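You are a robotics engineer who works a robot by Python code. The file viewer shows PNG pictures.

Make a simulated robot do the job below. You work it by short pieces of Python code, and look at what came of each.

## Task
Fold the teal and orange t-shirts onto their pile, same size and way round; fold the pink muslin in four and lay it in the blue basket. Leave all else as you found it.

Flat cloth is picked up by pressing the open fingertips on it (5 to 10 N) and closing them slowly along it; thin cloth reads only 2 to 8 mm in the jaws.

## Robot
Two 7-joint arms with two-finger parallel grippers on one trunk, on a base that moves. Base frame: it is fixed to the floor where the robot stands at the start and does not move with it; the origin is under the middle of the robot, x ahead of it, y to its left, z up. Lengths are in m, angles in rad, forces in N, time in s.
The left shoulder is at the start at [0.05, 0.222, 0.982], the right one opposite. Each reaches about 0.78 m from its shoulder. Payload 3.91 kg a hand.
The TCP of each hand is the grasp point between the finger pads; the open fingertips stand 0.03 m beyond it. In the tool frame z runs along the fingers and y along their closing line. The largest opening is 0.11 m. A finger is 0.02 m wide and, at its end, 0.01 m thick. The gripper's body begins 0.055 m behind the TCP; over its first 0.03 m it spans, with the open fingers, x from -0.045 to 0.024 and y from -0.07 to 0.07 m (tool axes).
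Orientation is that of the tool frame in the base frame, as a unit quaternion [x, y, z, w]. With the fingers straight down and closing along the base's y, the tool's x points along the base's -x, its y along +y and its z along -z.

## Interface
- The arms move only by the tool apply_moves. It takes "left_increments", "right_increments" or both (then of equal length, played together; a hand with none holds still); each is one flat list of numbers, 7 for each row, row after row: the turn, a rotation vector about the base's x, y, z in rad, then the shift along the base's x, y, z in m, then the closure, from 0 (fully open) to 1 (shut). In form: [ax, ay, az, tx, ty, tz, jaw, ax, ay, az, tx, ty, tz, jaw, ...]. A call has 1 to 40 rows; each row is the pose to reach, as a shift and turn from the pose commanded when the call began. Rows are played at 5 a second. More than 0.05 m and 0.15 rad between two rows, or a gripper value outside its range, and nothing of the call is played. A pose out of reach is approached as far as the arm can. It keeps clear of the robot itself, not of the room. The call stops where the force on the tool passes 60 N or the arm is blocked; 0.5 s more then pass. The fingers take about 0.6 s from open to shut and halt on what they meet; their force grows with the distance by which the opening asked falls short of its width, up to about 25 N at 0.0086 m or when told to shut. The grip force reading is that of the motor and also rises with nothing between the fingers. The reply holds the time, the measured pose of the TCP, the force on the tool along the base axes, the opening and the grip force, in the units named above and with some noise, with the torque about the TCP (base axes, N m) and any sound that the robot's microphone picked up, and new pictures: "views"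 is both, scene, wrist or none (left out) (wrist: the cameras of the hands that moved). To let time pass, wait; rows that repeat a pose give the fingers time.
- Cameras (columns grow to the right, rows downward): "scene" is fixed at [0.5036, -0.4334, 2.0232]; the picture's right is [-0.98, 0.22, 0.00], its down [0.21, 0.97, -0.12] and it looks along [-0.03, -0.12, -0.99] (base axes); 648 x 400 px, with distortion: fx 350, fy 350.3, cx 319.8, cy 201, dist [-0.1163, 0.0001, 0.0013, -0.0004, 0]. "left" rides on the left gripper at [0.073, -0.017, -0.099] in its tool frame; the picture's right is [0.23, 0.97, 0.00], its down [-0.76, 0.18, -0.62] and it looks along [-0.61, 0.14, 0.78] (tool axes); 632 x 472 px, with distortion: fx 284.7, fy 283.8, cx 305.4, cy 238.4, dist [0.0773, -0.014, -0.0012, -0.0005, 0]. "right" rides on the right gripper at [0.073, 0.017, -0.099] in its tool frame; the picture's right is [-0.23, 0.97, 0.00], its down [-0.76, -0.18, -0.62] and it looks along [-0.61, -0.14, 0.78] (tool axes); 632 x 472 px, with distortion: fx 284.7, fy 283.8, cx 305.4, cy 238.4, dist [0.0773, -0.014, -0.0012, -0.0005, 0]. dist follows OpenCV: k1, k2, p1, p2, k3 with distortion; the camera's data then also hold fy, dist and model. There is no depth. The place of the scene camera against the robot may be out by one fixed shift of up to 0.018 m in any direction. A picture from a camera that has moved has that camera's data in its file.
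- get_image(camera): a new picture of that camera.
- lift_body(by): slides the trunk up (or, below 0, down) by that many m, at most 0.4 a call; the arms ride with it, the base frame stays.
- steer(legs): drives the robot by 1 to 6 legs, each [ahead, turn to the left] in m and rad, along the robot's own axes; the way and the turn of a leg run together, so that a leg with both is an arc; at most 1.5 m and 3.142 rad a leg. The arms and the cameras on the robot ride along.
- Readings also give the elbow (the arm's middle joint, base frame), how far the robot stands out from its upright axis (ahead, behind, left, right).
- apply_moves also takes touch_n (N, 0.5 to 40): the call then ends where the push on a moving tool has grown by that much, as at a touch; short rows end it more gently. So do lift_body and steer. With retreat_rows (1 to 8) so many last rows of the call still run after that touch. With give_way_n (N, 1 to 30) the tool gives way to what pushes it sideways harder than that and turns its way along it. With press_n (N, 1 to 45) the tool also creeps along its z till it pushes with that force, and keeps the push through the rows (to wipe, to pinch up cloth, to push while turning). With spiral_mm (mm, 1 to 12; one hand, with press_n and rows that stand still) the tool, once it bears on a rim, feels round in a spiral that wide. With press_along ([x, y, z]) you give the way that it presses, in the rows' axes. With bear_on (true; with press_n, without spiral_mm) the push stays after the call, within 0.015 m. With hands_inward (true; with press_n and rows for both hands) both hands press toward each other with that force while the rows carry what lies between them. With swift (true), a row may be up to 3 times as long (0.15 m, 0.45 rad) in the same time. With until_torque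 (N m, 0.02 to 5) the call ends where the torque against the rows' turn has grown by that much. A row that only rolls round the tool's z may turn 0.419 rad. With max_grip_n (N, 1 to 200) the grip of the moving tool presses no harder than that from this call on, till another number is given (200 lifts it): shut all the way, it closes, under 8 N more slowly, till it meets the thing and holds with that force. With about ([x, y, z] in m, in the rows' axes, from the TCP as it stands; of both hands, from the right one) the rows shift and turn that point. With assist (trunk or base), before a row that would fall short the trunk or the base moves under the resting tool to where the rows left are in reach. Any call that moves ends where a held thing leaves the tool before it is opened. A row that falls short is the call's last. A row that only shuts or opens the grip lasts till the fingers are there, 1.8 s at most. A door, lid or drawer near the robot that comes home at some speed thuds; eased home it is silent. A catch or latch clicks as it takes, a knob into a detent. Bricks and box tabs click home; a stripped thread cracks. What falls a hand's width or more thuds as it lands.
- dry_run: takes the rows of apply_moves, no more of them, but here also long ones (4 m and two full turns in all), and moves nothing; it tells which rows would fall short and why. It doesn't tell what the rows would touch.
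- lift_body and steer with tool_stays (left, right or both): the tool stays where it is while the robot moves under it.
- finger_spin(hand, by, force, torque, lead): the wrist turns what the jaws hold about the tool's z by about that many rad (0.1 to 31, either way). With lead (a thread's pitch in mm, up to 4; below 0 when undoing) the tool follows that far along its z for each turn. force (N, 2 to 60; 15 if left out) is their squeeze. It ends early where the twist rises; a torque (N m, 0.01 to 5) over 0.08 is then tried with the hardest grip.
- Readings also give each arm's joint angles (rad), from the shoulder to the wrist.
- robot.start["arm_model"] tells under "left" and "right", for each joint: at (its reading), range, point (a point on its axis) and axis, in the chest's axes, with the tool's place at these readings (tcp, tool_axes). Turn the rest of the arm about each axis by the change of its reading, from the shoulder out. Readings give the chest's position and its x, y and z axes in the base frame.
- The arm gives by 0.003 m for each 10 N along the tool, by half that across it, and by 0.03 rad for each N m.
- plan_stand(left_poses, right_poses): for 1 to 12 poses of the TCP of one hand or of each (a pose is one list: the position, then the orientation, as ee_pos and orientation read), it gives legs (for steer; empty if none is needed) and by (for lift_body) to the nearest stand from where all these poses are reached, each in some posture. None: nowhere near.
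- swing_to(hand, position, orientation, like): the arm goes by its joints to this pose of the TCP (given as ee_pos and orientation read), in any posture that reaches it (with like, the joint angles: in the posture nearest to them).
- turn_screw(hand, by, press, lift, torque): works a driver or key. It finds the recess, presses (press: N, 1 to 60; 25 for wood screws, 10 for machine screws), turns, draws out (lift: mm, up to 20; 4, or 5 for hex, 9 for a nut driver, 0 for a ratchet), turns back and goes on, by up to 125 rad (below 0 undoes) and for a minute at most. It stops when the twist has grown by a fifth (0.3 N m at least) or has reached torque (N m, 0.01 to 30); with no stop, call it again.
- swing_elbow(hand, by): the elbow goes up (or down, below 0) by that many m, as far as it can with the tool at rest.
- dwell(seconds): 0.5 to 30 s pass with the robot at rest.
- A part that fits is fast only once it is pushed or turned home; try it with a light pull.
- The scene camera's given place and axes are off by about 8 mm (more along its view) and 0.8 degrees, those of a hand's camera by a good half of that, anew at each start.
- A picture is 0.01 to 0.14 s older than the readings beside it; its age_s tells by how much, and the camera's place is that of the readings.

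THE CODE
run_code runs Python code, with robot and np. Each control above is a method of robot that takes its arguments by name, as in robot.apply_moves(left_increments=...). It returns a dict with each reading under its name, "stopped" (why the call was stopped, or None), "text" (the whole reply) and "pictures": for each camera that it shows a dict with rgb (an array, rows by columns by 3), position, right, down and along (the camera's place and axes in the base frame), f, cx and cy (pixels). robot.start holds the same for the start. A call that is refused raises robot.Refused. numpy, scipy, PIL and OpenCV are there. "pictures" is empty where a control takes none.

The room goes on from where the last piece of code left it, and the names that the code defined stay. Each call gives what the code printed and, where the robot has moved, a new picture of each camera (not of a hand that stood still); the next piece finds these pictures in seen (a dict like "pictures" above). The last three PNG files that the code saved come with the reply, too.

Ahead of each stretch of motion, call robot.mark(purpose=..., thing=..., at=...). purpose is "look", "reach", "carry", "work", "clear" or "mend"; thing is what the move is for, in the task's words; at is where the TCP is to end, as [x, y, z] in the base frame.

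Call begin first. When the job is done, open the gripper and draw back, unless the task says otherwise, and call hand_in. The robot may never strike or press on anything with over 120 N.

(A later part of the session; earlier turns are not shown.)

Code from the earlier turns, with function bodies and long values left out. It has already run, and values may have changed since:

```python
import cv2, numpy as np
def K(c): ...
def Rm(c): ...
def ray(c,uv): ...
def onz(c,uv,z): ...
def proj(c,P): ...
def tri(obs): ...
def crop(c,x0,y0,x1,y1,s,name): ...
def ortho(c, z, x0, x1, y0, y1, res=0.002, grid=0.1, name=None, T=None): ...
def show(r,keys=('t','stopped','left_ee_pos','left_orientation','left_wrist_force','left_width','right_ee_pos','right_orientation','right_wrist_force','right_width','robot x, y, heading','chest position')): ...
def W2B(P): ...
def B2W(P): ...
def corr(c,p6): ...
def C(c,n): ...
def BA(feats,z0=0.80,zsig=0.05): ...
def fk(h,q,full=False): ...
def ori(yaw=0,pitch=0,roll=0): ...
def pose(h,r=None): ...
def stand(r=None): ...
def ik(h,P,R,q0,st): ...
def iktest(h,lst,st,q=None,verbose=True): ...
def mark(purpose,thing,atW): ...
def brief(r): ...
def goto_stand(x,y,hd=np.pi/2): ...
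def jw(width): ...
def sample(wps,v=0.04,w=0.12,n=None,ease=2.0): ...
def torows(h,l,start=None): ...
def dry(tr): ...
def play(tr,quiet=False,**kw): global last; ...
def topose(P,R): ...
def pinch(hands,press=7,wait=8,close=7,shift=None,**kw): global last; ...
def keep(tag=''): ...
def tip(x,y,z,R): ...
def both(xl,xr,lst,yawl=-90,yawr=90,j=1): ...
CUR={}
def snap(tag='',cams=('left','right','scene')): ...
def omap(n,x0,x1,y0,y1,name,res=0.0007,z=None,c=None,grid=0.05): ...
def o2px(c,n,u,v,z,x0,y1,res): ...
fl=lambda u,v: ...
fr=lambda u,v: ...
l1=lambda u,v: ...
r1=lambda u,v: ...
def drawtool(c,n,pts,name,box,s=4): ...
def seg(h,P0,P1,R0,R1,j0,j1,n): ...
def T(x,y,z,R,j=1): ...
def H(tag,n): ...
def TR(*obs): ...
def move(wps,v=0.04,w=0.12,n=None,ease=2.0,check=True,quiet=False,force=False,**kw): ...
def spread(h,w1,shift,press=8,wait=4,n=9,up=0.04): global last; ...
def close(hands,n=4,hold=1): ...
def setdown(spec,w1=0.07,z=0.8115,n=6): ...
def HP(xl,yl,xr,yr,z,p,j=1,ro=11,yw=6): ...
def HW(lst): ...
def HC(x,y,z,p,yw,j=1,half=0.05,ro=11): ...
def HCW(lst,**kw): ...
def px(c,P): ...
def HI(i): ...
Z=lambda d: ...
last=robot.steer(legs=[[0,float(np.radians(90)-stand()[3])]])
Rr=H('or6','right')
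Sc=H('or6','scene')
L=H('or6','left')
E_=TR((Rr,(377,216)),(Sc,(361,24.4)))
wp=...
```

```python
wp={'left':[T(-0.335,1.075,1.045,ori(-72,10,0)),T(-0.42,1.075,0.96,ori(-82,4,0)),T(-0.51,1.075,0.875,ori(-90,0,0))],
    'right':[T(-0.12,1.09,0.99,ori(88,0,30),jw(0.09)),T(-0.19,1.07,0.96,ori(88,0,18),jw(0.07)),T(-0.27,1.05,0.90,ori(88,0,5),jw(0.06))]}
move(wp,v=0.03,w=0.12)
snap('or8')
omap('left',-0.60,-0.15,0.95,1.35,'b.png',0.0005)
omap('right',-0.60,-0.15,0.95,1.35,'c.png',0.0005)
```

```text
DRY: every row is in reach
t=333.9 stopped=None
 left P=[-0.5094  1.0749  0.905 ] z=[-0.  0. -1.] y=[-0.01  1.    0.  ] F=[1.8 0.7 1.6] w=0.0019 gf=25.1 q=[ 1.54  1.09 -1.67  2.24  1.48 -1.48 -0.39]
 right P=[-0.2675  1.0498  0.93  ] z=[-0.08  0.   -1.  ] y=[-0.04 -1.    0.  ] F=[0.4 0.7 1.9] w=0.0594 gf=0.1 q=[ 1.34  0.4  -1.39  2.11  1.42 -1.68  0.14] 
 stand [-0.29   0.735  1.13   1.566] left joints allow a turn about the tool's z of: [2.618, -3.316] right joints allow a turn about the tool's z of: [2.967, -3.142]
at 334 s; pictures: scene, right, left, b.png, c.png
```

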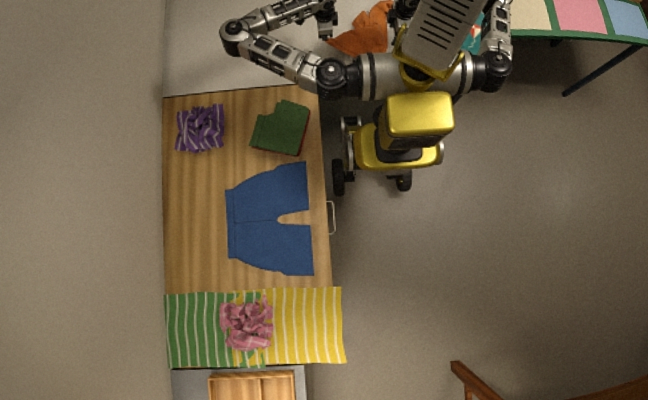

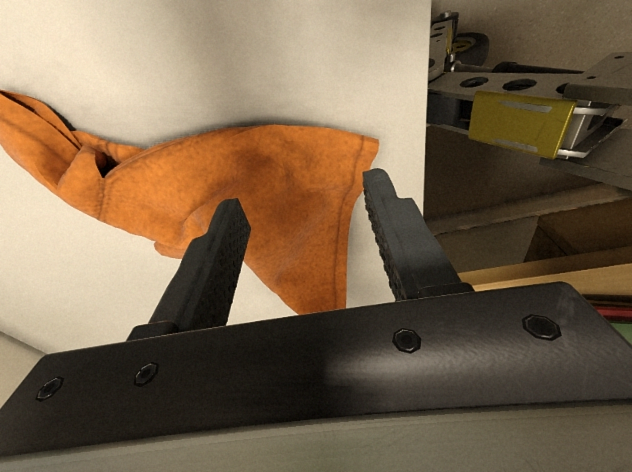

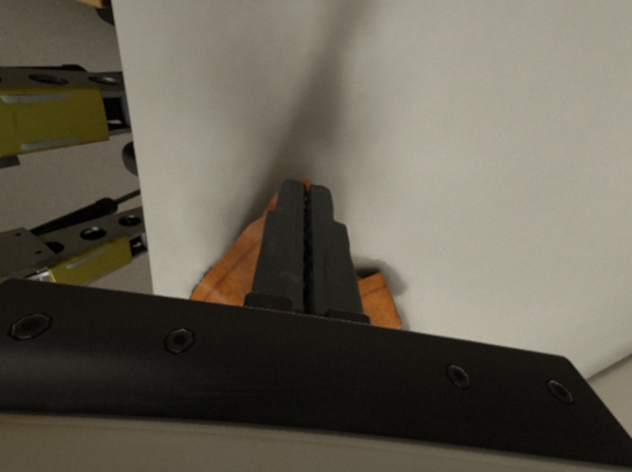

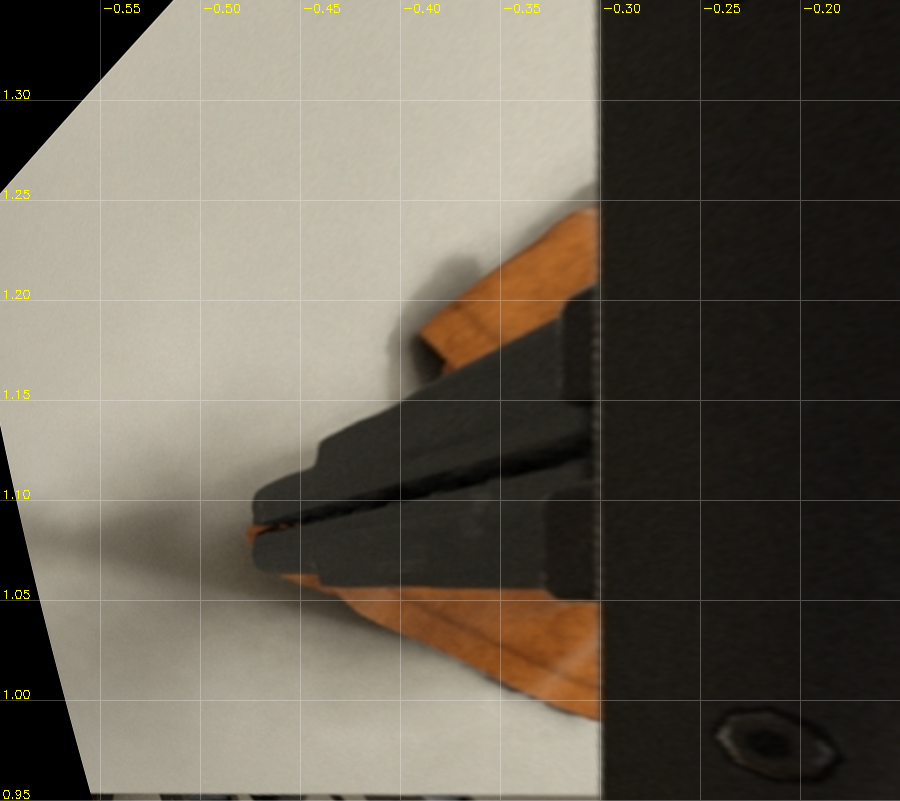

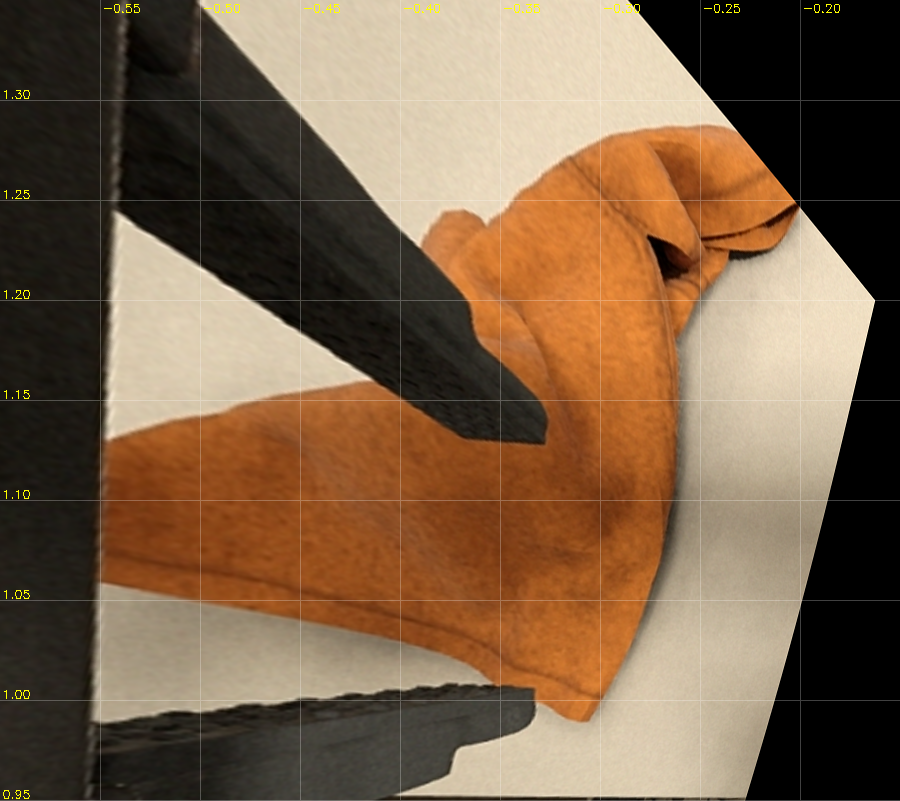

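```python
mark('reach','orange t-shirt',[-0.323,1.008,0.812])
R=ori(67,0,0)
move({'right':[T(-0.315,1.012,0.825,ori(70,0,0),jw(0.05)),T(-0.323,1.008,0.7812,R,jw(0.048))]},v=0.025)
snap('or9',cams=('right',))
crop(CUR['right'],150,30,500,300,3,'a.png')
pinch(['right'],press=7,wait=3,close=7,shift={'right':[0.018*0.39,0.018*0.92,0]})
```

```text
DRY: every row is in reach
t=336.1 stopped=None
 left P=[-0.5091  1.0749  0.9053] z=[-0.  0. -1.] y=[-0.01  1.    0.  ] F=[1.7 0.3 1.7] w=0.0019 gf=25.1 q=[ 1.54  1.09 -1.67  2.24  1.48 -1.48 -0.39]
 right P=[-0.3228  1.0085  0.8125] z=[ 0.01 -0.   -1.  ] y=[-0.39 -0.92 -0.  ] F=[1.1 0.3 4.9] w=0.0475 gf=0.0 q=[ 1.13  0.16 -1.64  1.94  1.12 -1.61  0.61] 
 stand [-0.29   0.735  1.13   1.566] right joints allow a turn about the tool's z of: [2.618, -3.665]
t=338.6 stopped=None
 left P=[-0.509   1.0746  0.9055] z=[-0.  0. -1.] y=[-0.01  1.    0.  ] F=[1.7 0.3 1.7] w=0.0019 gf=24.8 q=[ 1.54  1.09 -1.67  2.24  1.48 -1.48 -0.39]
 right P=[-0.3166  1.0237  0.8122] z=[-0.01  0.   -1.  ] y=[-0.39 -0.92  0.  ] F=[ 0.5 -3.1  8.5] w=0.0029 gf=25.2 q=[ 1.14  0.19 -1.62  1.92  1.12 -1.58  0.56] 
 stand [-0.29   0.735  1.13   1.566] right joints allow a turn about the tool's z of: [2.793, -3.665]
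at 339 s; pictures: scene, right, a.png
```

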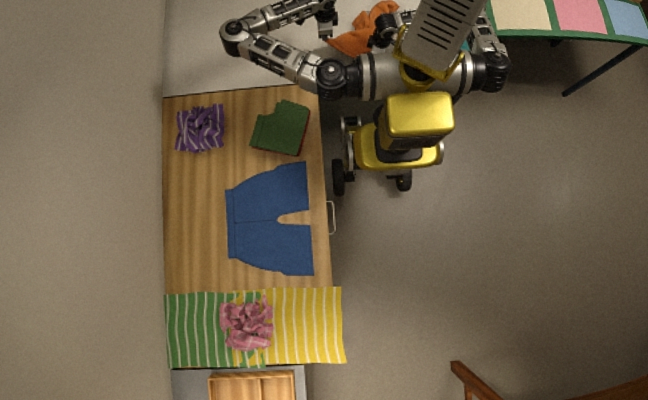

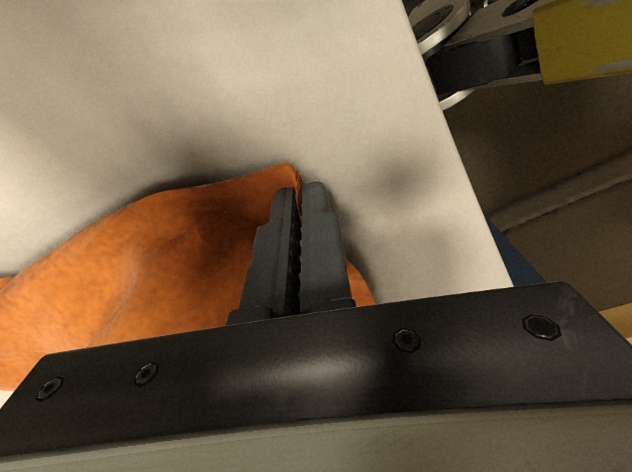

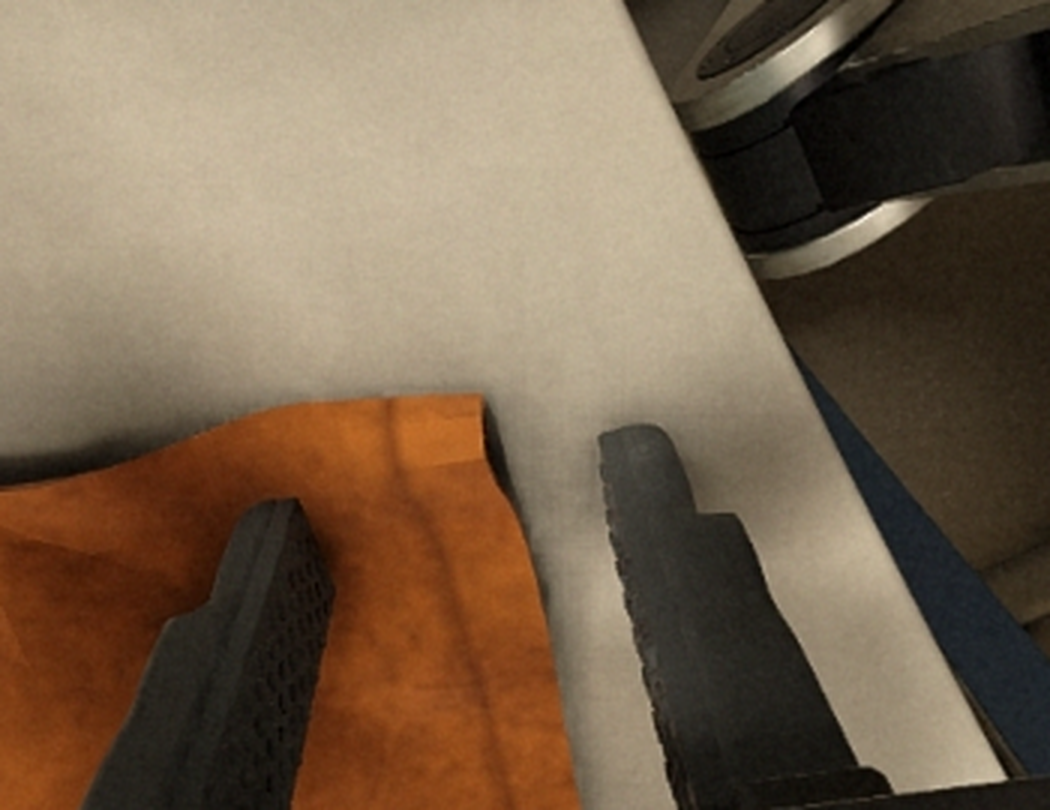

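```python
mark('work','orange t-shirt',[-0.31,1.15,1.2])
def H2(xc,y,z,p,half,j=1,ro=0,yw=0): return HC(xc,y,z,p,yw,j,half,ro)
wp={'left':[T(-0.50,1.08,0.90,ori(-95,2,0)),T(-0.46,1.11,1.0,ori(-92,14,0)),T(-0.425,1.15,1.17,ori(-90,40,0))],
    'right':[T(-0.29,1.04,0.86,ori(75,2,0)),T(-0.236,1.10,1.0,ori(86,14,0)),T(-0.197,1.15,1.17,ori(90,40,0))]}
move(wp,v=0.035,w=0.12)
snap('oh1')
crop(CUR['scene'],300,0,460,90,6,'a.png')
```

```text
DRY: every row is in reach
t=341.7 stopped=None
 left P=[-0.4256  1.1309  1.193 ] z=[ 0.01  0.64 -0.77] y=[0.   0.77 0.64] F=[-1.8 -0.8 -2.2] w=0.0019 gf=25.0 q=[ 2.12  0.76 -1.34  2.14  1.55 -1.74 -0.2 ]
 right P=[-0.1959  1.132   1.1904] z=[ 0.01  0.65 -0.76] y=[-0.   -0.76 -0.65] F=[-0.2 -0.1 -2.5] w=0.0029 gf=25.0 q=[ 2.09  0.58 -1.33  2.08  1.5  -1.77 -0.1 ] 
 stand [-0.29   0.735  1.129  1.566] left joints allow a turn about the tool's z of: [2.793, -3.142] right joints allow a turn about the tool's z of: [3.142, -2.793]
at 342 s; pictures: scene, right, left, a.png
```

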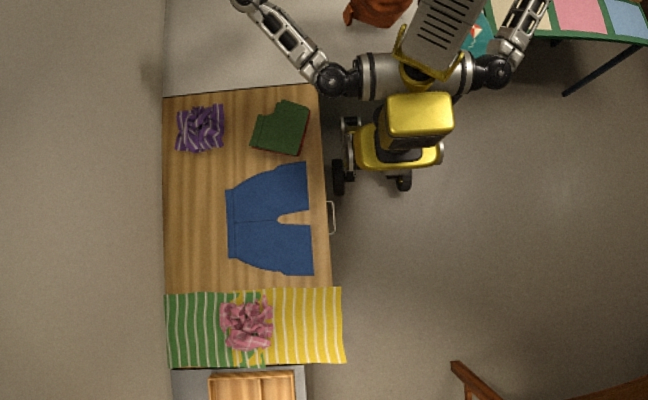

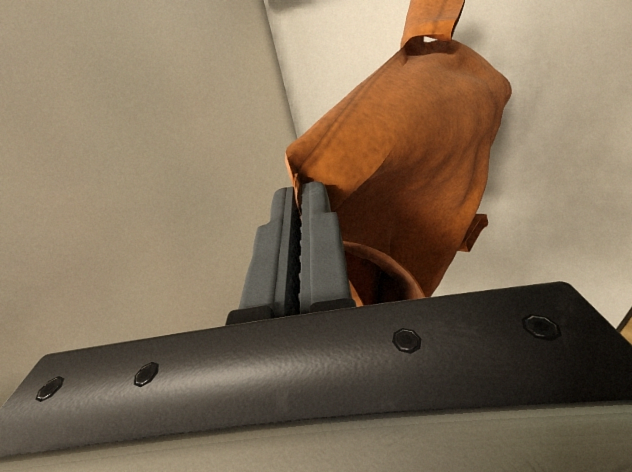

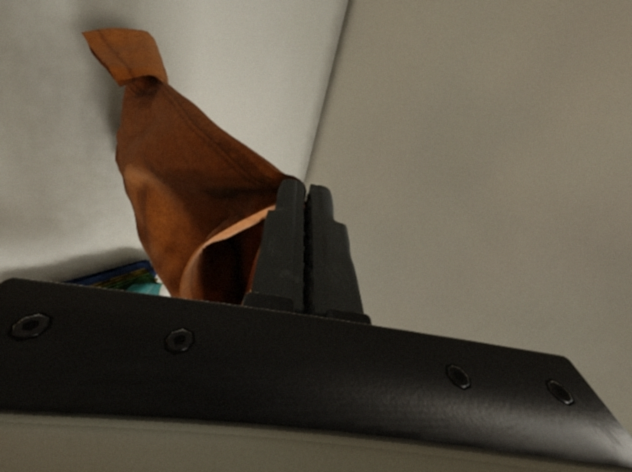

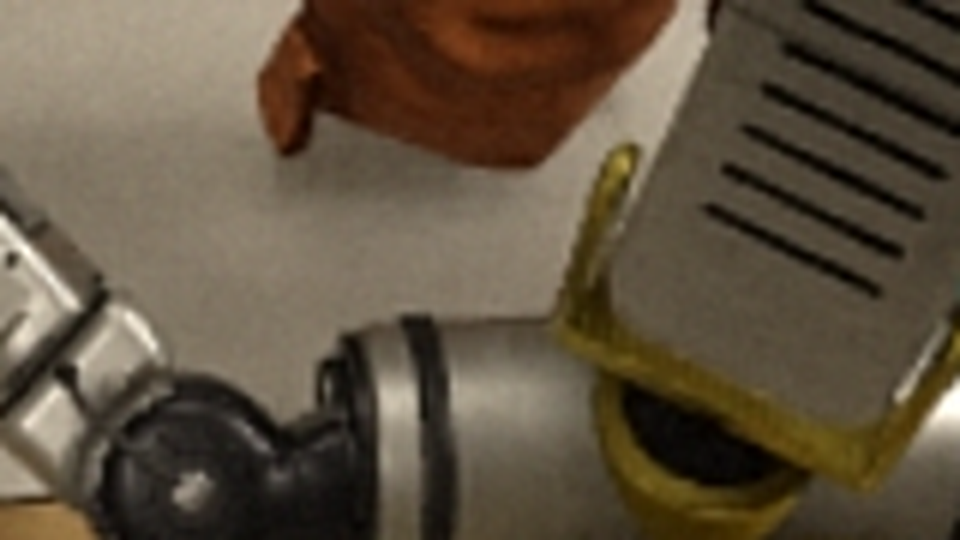

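```python
crop(CUR['right'],330,0,540,300,3.3,'a.png')
crop(CUR['left'],60,0,300,300,3.3,'b.png')
Rr=H('oh1','right'); Sc=H('oh1','scene'); L=H('oh1','left')
TR((Rr,(511,90)),(Sc,(300+535/6,165/6)))
TR((L,(84,33)),(Sc,(300+290/6,152/6)),(Rr,(487,216)))
TR((L,(150,79)),(Sc,(300+318/6,70/6)))
```

```text
[-0.2579  1.1367  0.8184] [[-1.6, 1.3], [0.3, 0.3]]
[-0.4178  1.13    0.8521] [[3.9, 4.7], [-0.2, 1.5], [-2.4, 1.7]]
[-0.3966  1.1708  0.8846] [[-0.7, -1.4], [0.3, -0.2]]
at 342 s; pictures: a.png, b.png
```

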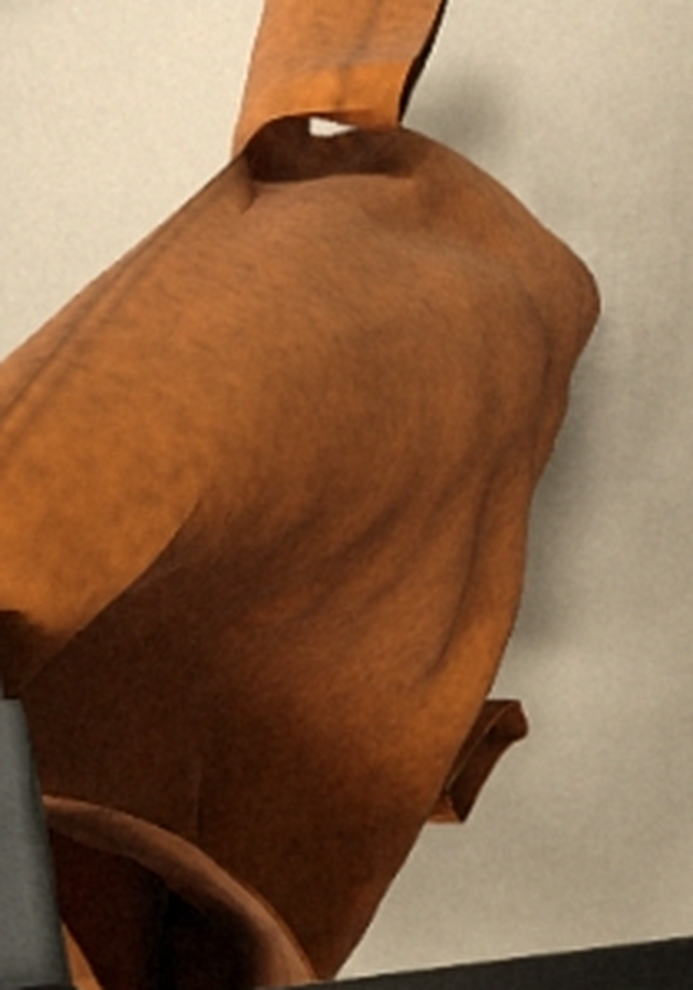

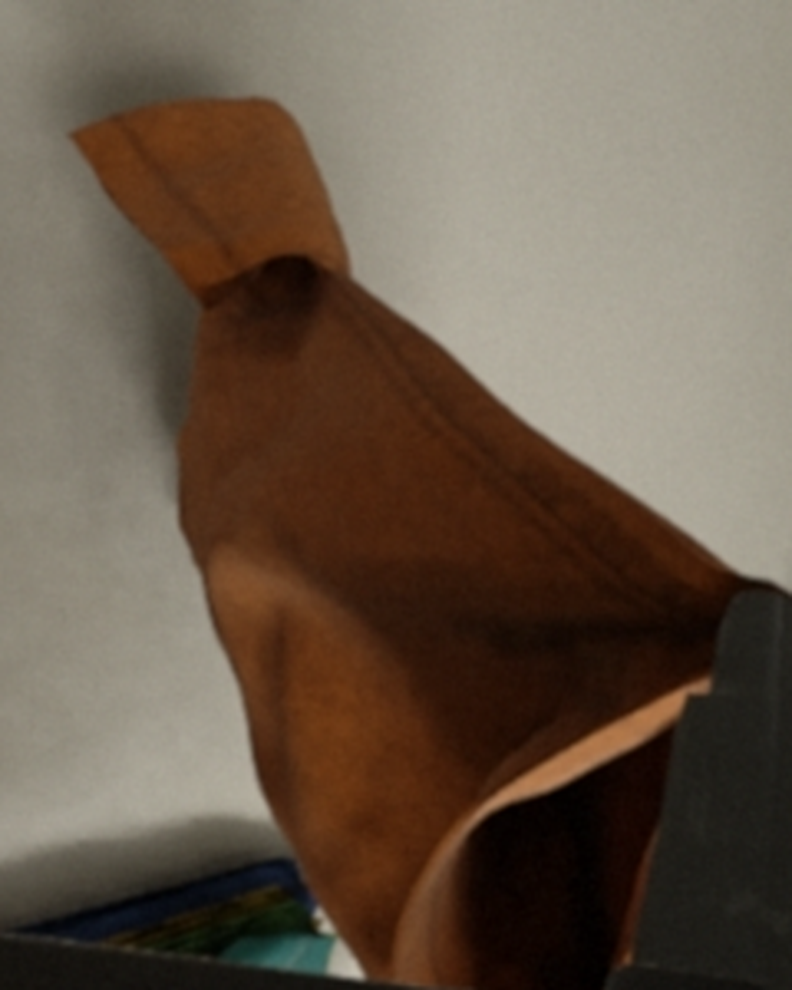

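```python
Rr=H('or7','right'); d=B2W(ray(Rr,[(389,143)])[0]); o=B2W(Rr['position'])
for x in (-0.30,-0.32): P=o+d*(x-o[0])/d[0]; print(P.round(3),np.linalg.norm(P-[-0.31,1.075,1.10]).round(3))
def HH(lst,half=0.116,xc=-0.311,ro=0):
    return HCW([(xc,y,z,p,0)+tuple(r) for (y,z,p,*r) in lst],half=half,ro=ro)
for y,p in ((1.05,50),(1.0,45),(1.0,35),(0.97,40)):
    wp=HH([(1.10,1.21,50),(y,1.20,p),(y+0.01,1.14,p-10),(1.08,1.05,20)])
    print(y,p); dry(sample(wp))
```

```text
[-0.3    1.003  0.842] 0.268
[-0.32   0.999  0.83 ] 0.281
1.05 50
DRY: right hand would fall short: row 3, 4, 5 (row 3: the arm would meet the robot's body; short by 0.006 m and 0.0 rad; another posture of the arm reaches the last pose; with assist the robot looks for a place from which the rows are in reach)
1.0 45
DRY: right hand would fall short: row 3, 4, 5, 6, 7 (row 3: the arm would meet the robot's body; short by 0.007 m and 0.0 rad; another posture of the arm reaches the last pose; with assist the robot looks for a place from which the rows are in reach)
1.0 35
DRY: right hand would fall short: row 3, 4, 5, 6, 7 (row 3: the arm would meet the robot's body; short by 0.007 m and 0.0 rad; another posture of the arm reaches the last pose; with assist the robot looks for a place from which the rows are in reach)
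0.97 40
DRY: right hand would fall short: row 3, 4, 5, 6, 7, 8 (row 3: the arm would meet the robot's body; short by 0.009 m and 0.017 rad; another posture of the arm reaches the last pose; with assist the robot looks for a place from which the rows are in reach)
at 344 s; pictures: scene
```

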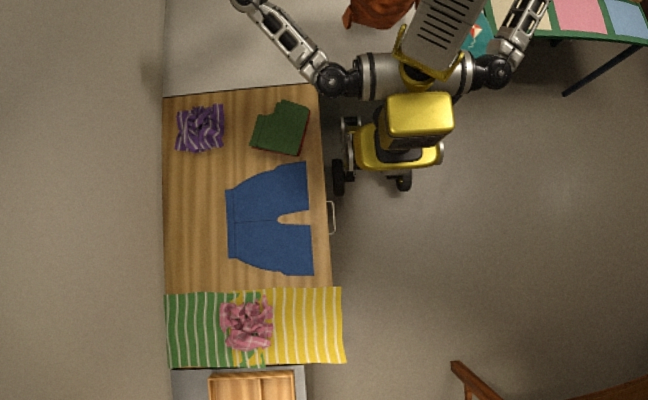

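```python
last=robot.steer(legs=[[-0.22,0]]); brief(last)
snap('oh2')
crop(CUR['scene'],300,30,460,140,6,'a.png')
```

```text
t=348.1 stopped=None
 left P=[-0.4271  0.913   1.1927] z=[ 0.01  0.64 -0.77] y=[0.   0.77 0.64] F=[-0.6 -1.4  0.2] w=0.0019 gf=24.6 q=[ 2.12  0.76 -1.34  2.14  1.55 -1.74 -0.2 ]
 right P=[-0.1974  0.914   1.1903] z=[ 0.01  0.65 -0.76] y=[-0.   -0.76 -0.65] F=[ 0.1 -0.1  0.7] w=0.0029 gf=25.4 q=[ 2.09  0.58 -1.33  2.08  1.5  -1.77 -0.1 ] 
 stand [-0.292  0.517  1.129  1.564]
at 348 s; pictures: scene, right, left, a.png
```

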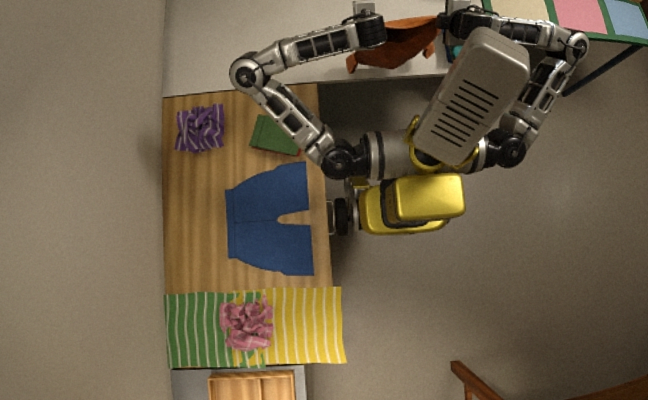

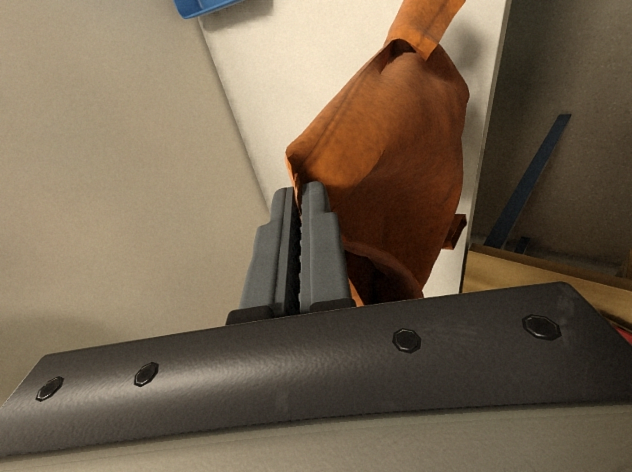

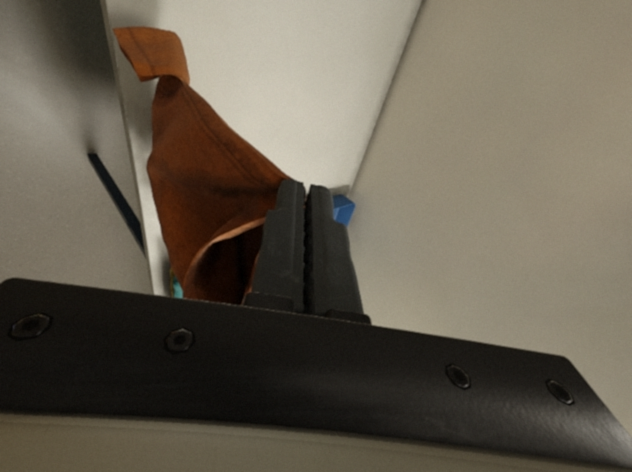

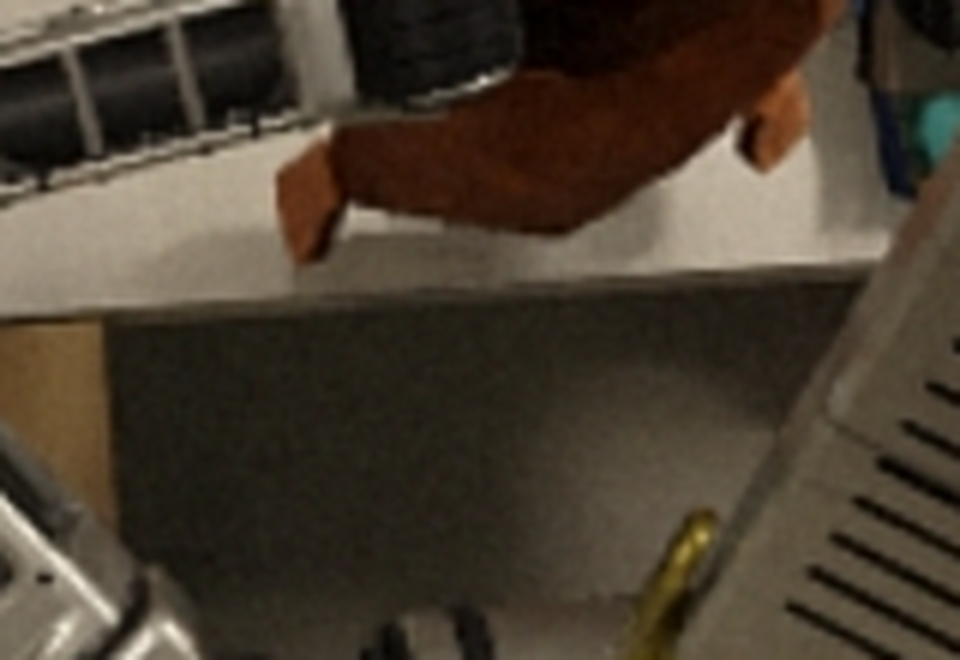

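```python
last=robot.steer(legs=[[-0.08,0]]); brief(last)
snap('oh3')
crop(CUR['scene'],300,30,460,140,6,'a.png')
```

```text
t=351.8 stopped=None
 left P=[-0.4277  0.8342  1.1928] z=[ 0.01  0.64 -0.77] y=[0.   0.77 0.64] F=[-0.6 -1.5 -0.1] w=0.0019 gf=25.4 q=[ 2.12  0.76 -1.34  2.14  1.55 -1.74 -0.2 ]
 right P=[-0.198   0.8351  1.1903] z=[ 0.01  0.65 -0.76] y=[-0.   -0.76 -0.65] F=[ 0.7 -0.4 -0.3] w=0.0029 gf=25.2 q=[ 2.09  0.58 -1.33  2.08  1.5  -1.77 -0.1 ] 
 stand [-0.292  0.439  1.129  1.566]
at 352 s; pictures: scene, right, left, a.png
```

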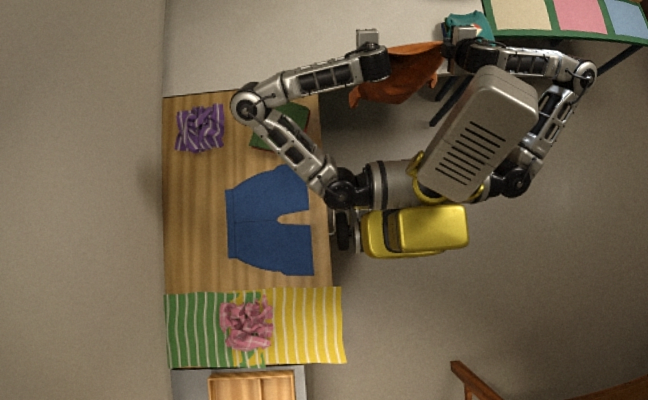

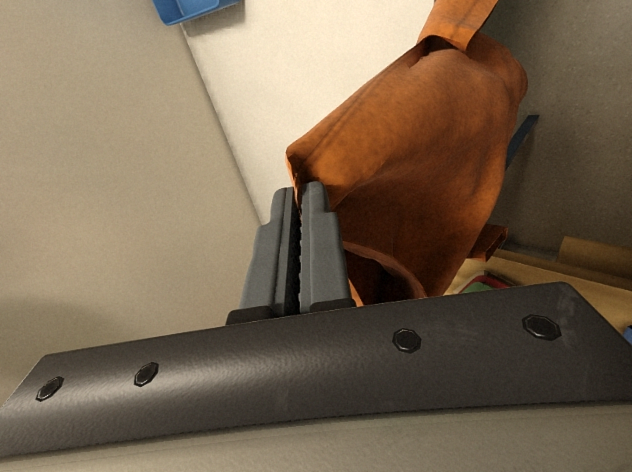

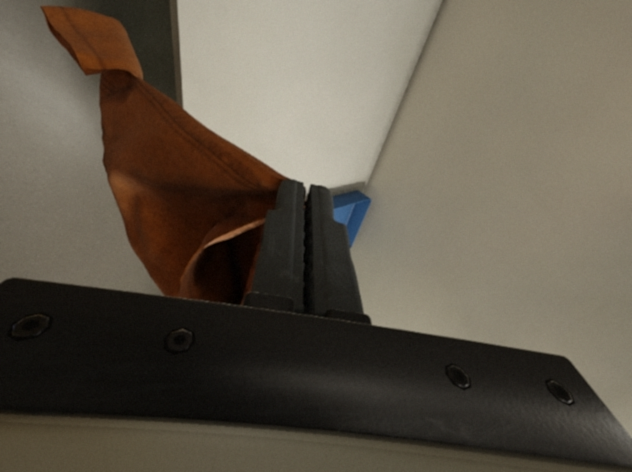

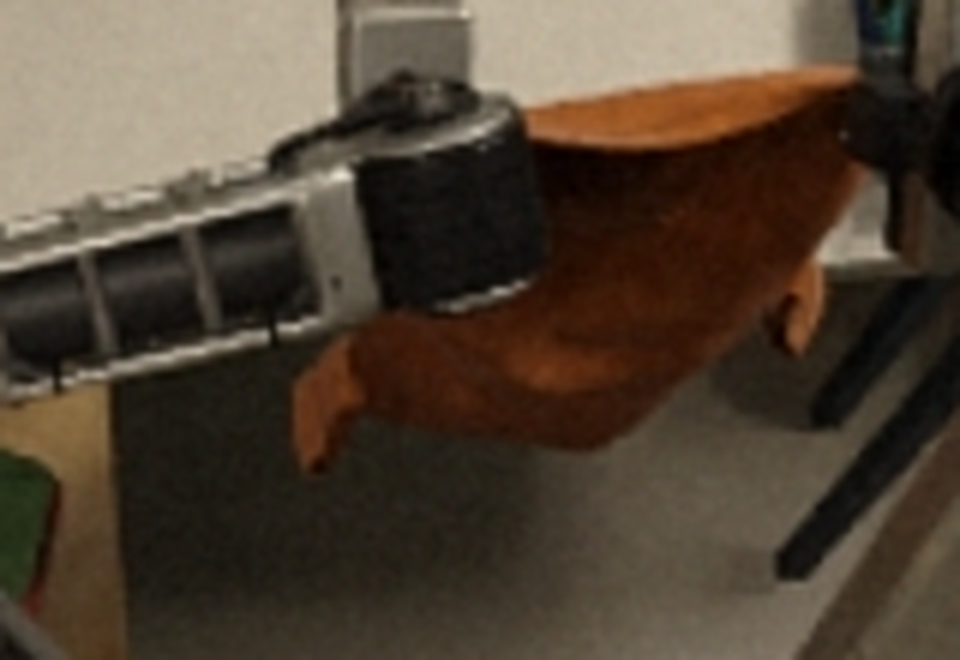

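```python
wp=HH([(0.865,1.06,25),(0.90,0.95,8),(0.965,0.875,0)],xc=-0.312)
move(wp,v=0.04)
snap('oh4')
crop(CUR['scene'],300,30,460,140,6,'a.png')
last=robot.steer(legs=[[0.15,0]]); brief(last)
snap('oh5')
crop(CUR['scene'],300,0,460,110,6,'b.png')
```

```text
DRY: every row is in reach
t=356.8 stopped=None
 left P=[-0.4276  0.9649  0.9046] z=[-0.  0. -1.] y=[0. 1. 0.] F=[ 0.1 -0.3  1.5] w=0.0019 gf=25.1 q=[ 1.54  0.48 -1.64  1.34  1.56 -1.48 -0.7 ]
 right P=[-0.1962  0.9646  0.9047] z=[ 0.  0. -1.] y=[-0. -1. -0.] F=[1.  0.3 1.9] w=0.0029 gf=25.2 q=[ 1.51  0.36 -1.59  1.27  1.53 -1.52 -0.66] 
 stand [-0.292  0.439  1.128  1.566] left joints allow a turn about the tool's z of: [2.269, -3.665] right joints allow a turn about the tool's z of: [3.665, -2.269]
t=358.7 stopped=None
 left P=[-0.4258  1.1165  0.9047] z=[ 0. -0. -1.] y=[ 0.  1. -0.] F=[-0.6  0.6  0. ] w=0.0019 gf=25.1 q=[ 1.54  0.48 -1.64  1.34  1.57 -1.49 -0.71]
 right P=[-0.194   1.1161  0.9046] z=[ 0. -0. -1.] y=[-0. -1.  0.] F=[-0.6 -0.3  1.2] w=0.0029 gf=25.5 q=[ 1.51  0.36 -1.59  1.26  1.53 -1.52 -0.66] 
 stand [-0.291  0.59   1.128  1.568]
at 359 s; pictures: scene, right, left, a.png, b.png
```

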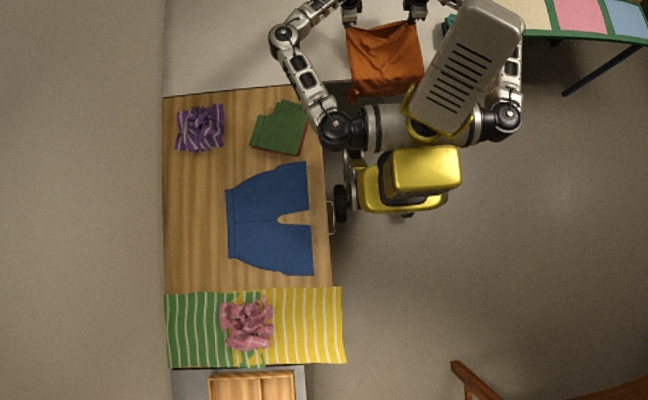

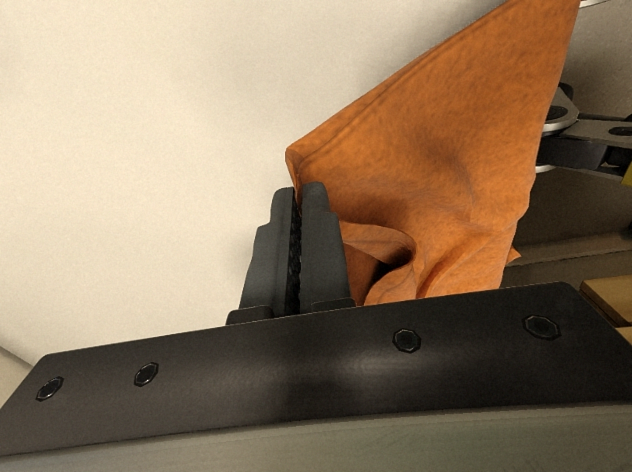

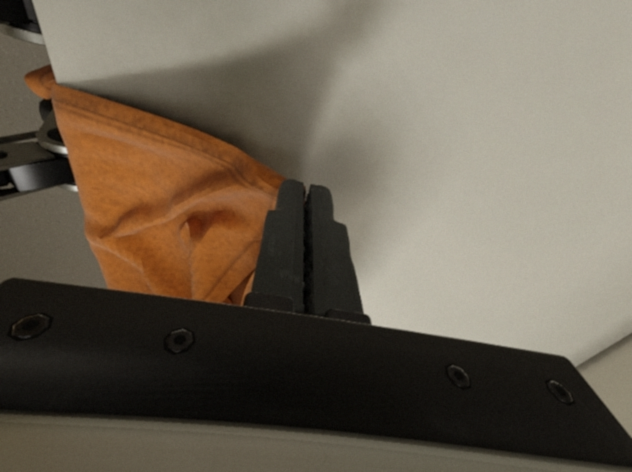

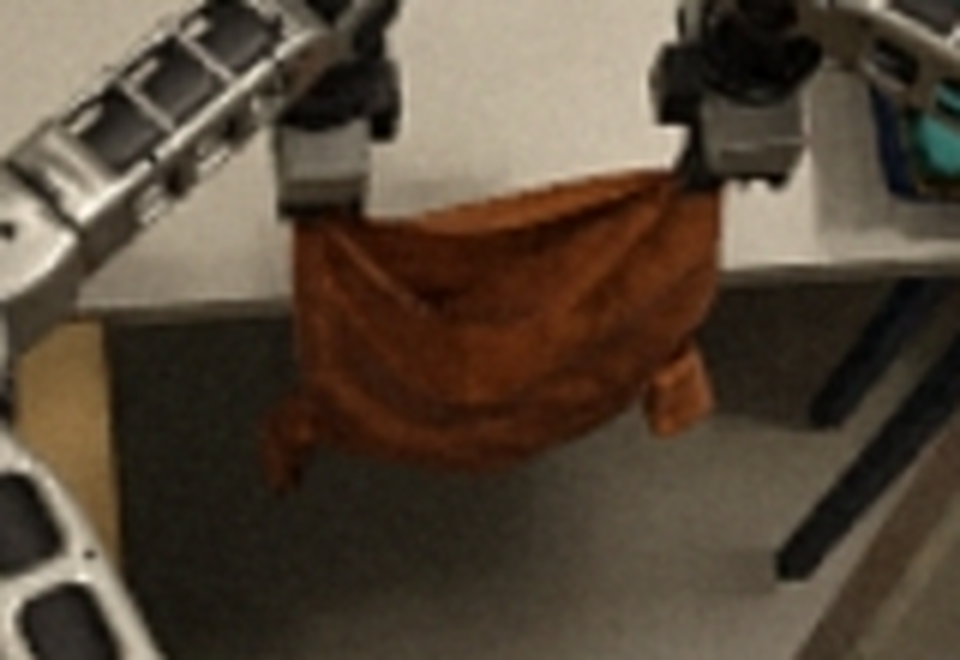

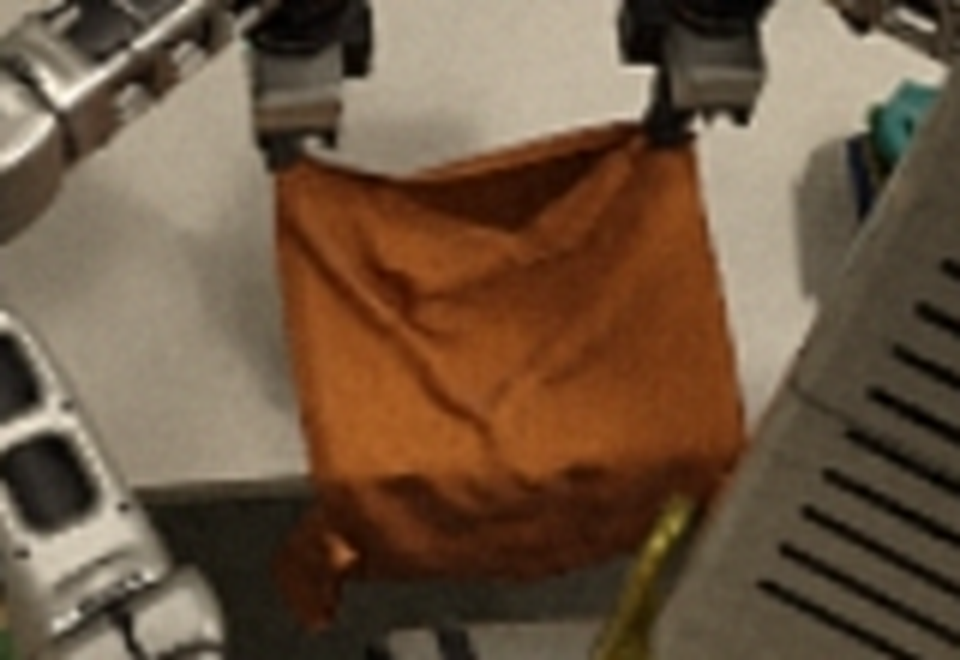

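```python
wp=HH([(1.105,0.84,0)],xc=-0.312,half=0.127)
move(wp,v=0.02)
snap('oh6')
crop(CUR['scene'],300,0,460,110,6,'a.png')
last=robot.steer(legs=[[0.145,0]]); brief(last)
snap('oh7')
omap('scene',-0.60,-0.10,0.90,1.33,'b.png',0.0006)
```

```text
DRY: every row is in reach
t=362.0 stopped=None
 left P=[-0.4392  1.1057  0.87  ] z=[ 0. -0. -1.] y=[ 0.  1. -0.] F=[2.1 0.3 1.4] w=0.0019 gf=24.9 q=[ 1.48  0.54 -1.66  1.4   1.52 -1.43 -0.7 ]
 right P=[-0.1856  1.1057  0.8702] z=[ 0. -0. -1.] y=[-0. -1.  0.] F=[-0.6  0.4  3. ] w=0.0029 gf=24.7 q=[ 1.45  0.4  -1.61  1.32  1.48 -1.46 -0.64] 
 stand [-0.291  0.591  1.128  1.568] left joints allow a turn about the tool's z of: [2.269, -3.665] right joints allow a turn about the tool's z of: [3.665, -2.269]
t=363.9 stopped=None
 left P=[-0.4378  1.2496  0.8701] z=[ 0. -0. -1.] y=[ 0.  1. -0.] F=[ 1.3 -0.  -0.7] w=0.0019 gf=25.2 q=[ 1.48  0.54 -1.66  1.4   1.52 -1.43 -0.7 ]
 right P=[-0.1842  1.2496  0.8701] z=[ 0. -0. -1.] y=[-0. -1.  0.] F=[-1.1  0.8  0.9] w=0.0029 gf=24.8 q=[ 1.45  0.4  -1.61  1.32  1.48 -1.46 -0.64] 
 stand [-0.29   0.734  1.128  1.564]
at 364 s; pictures: scene, right, left, a.png, b.png
```

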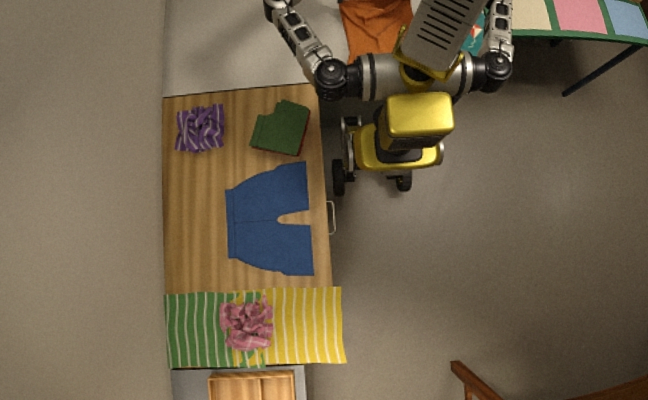

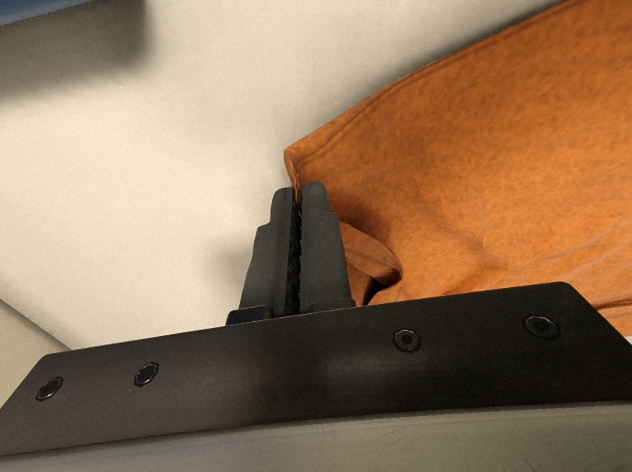

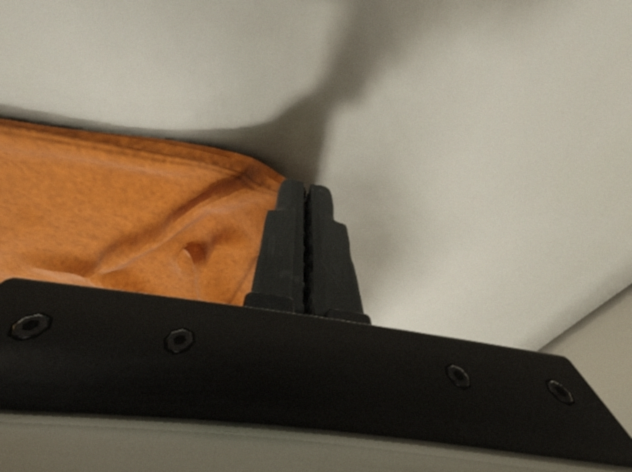

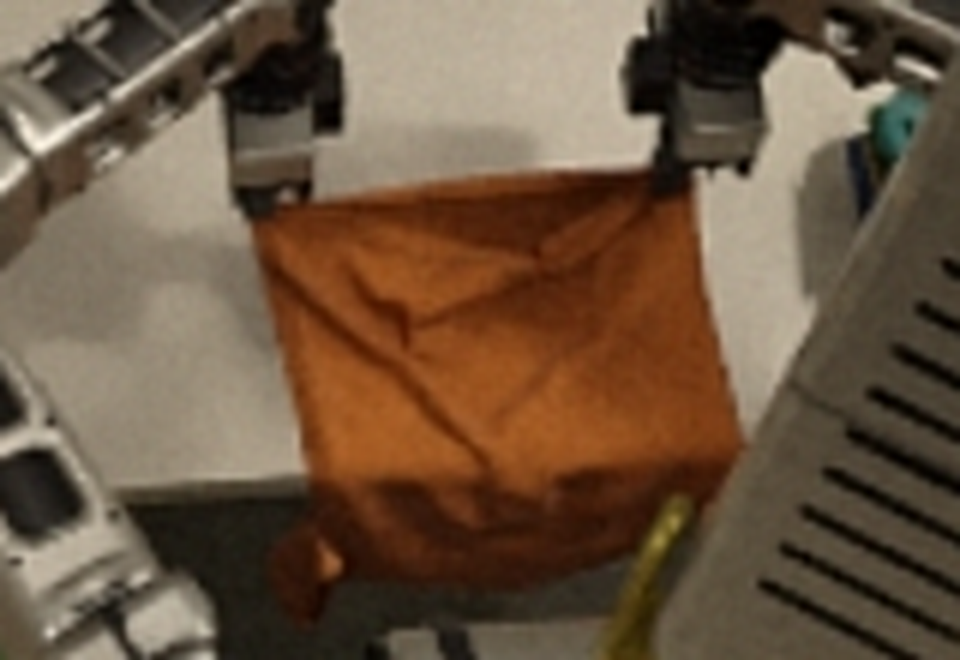

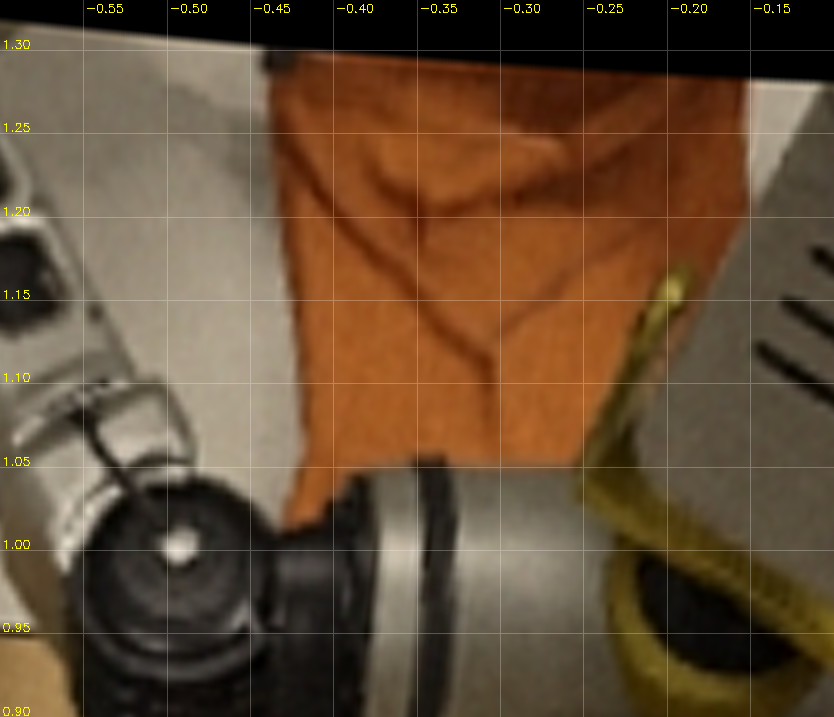

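```python
J1=jw(0.028)
wp=HH([(1.31,0.825,2),(1.342,0.797,4),(1.35,0.793,5,1),(1.362,0.793,7,J1),(1.378,0.80,10,J1),(1.375,0.84,10,J1)],xc=-0.311,half=0.127)
move(wp,v=0.02)
mark('reach','orange t-shirt',[-0.31,1.12,0.95])
wp={'left':[T(-0.44,1.29,0.92,ori(-90,4,0),jw(0.05)),T(-0.43,1.14,0.97,ori(-90,0,0),jw(0.06))],
    'right':[T(-0.184,1.29,0.92,ori(90,4,0),jw(0.05)),T(-0.19,1.14,0.97,ori(90,0,0),jw(0.06))]}
move(wp,v=0.04)
snap('os1')
omap('left',-0.60,-0.05,0.88,1.42,'a.png',0.0006)
omap('right',-0.60,-0.05,0.88,1.42,'b.png',0.0006)
```

```text
DRY: every row is in reach
t=366.8 stopped=None
 left P=[-0.4382  1.3703  0.8699] z=[-0.    0.17 -0.99] y=[0.   0.99 0.17] F=[-0.4 -0.3  0.2] w=0.0277 gf=0.1 q=[ 1.47  0.24 -1.64  0.74  1.48 -1.29 -1.04]
 right P=[-0.1836  1.3705  0.8695] z=[-0.01  0.18 -0.98] y=[-0.   -0.98 -0.18] F=[ 0.5  0.5 -0.1] w=0.0279 gf=0.0 q=[ 1.44  0.09 -1.55  0.61  1.4  -1.31 -1.04] 
 stand [-0.29   0.735  1.128  1.564] left joints allow a turn about the tool's z of: [1.92, -4.014] right joints allow a turn about the tool's z of: [4.014, -1.92]
DRY: every row is in reach
t=369.2 stopped=None
 left P=[-0.4296  1.1401  0.9998] z=[-0.  0. -1.] y=[-0.  1.  0.] F=[-0.1  1.7  0. ] w=0.0609 gf=0.0 q=[ 1.72  0.72 -1.54  1.92  1.72 -1.65 -0.35]
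 right P=[-0.1895  1.14    1.0003] z=[ 0. -0. -1.] y=[ 0.01 -1.    0.  ] F=[-0.5  1.8  1.7] w=0.0609 gf=0.1 q=[ 1.67  0.57 -1.49  1.86  1.7  -1.68 -0.29] 
 stand [-0.29   0.735  1.128  1.564] left joints allow a turn about the tool's z of: [2.618, -3.316] right joints allow a turn about the tool's z of: [3.316, -2.618]
at 369 s; pictures: scene, right, left, a.png, b.png
```

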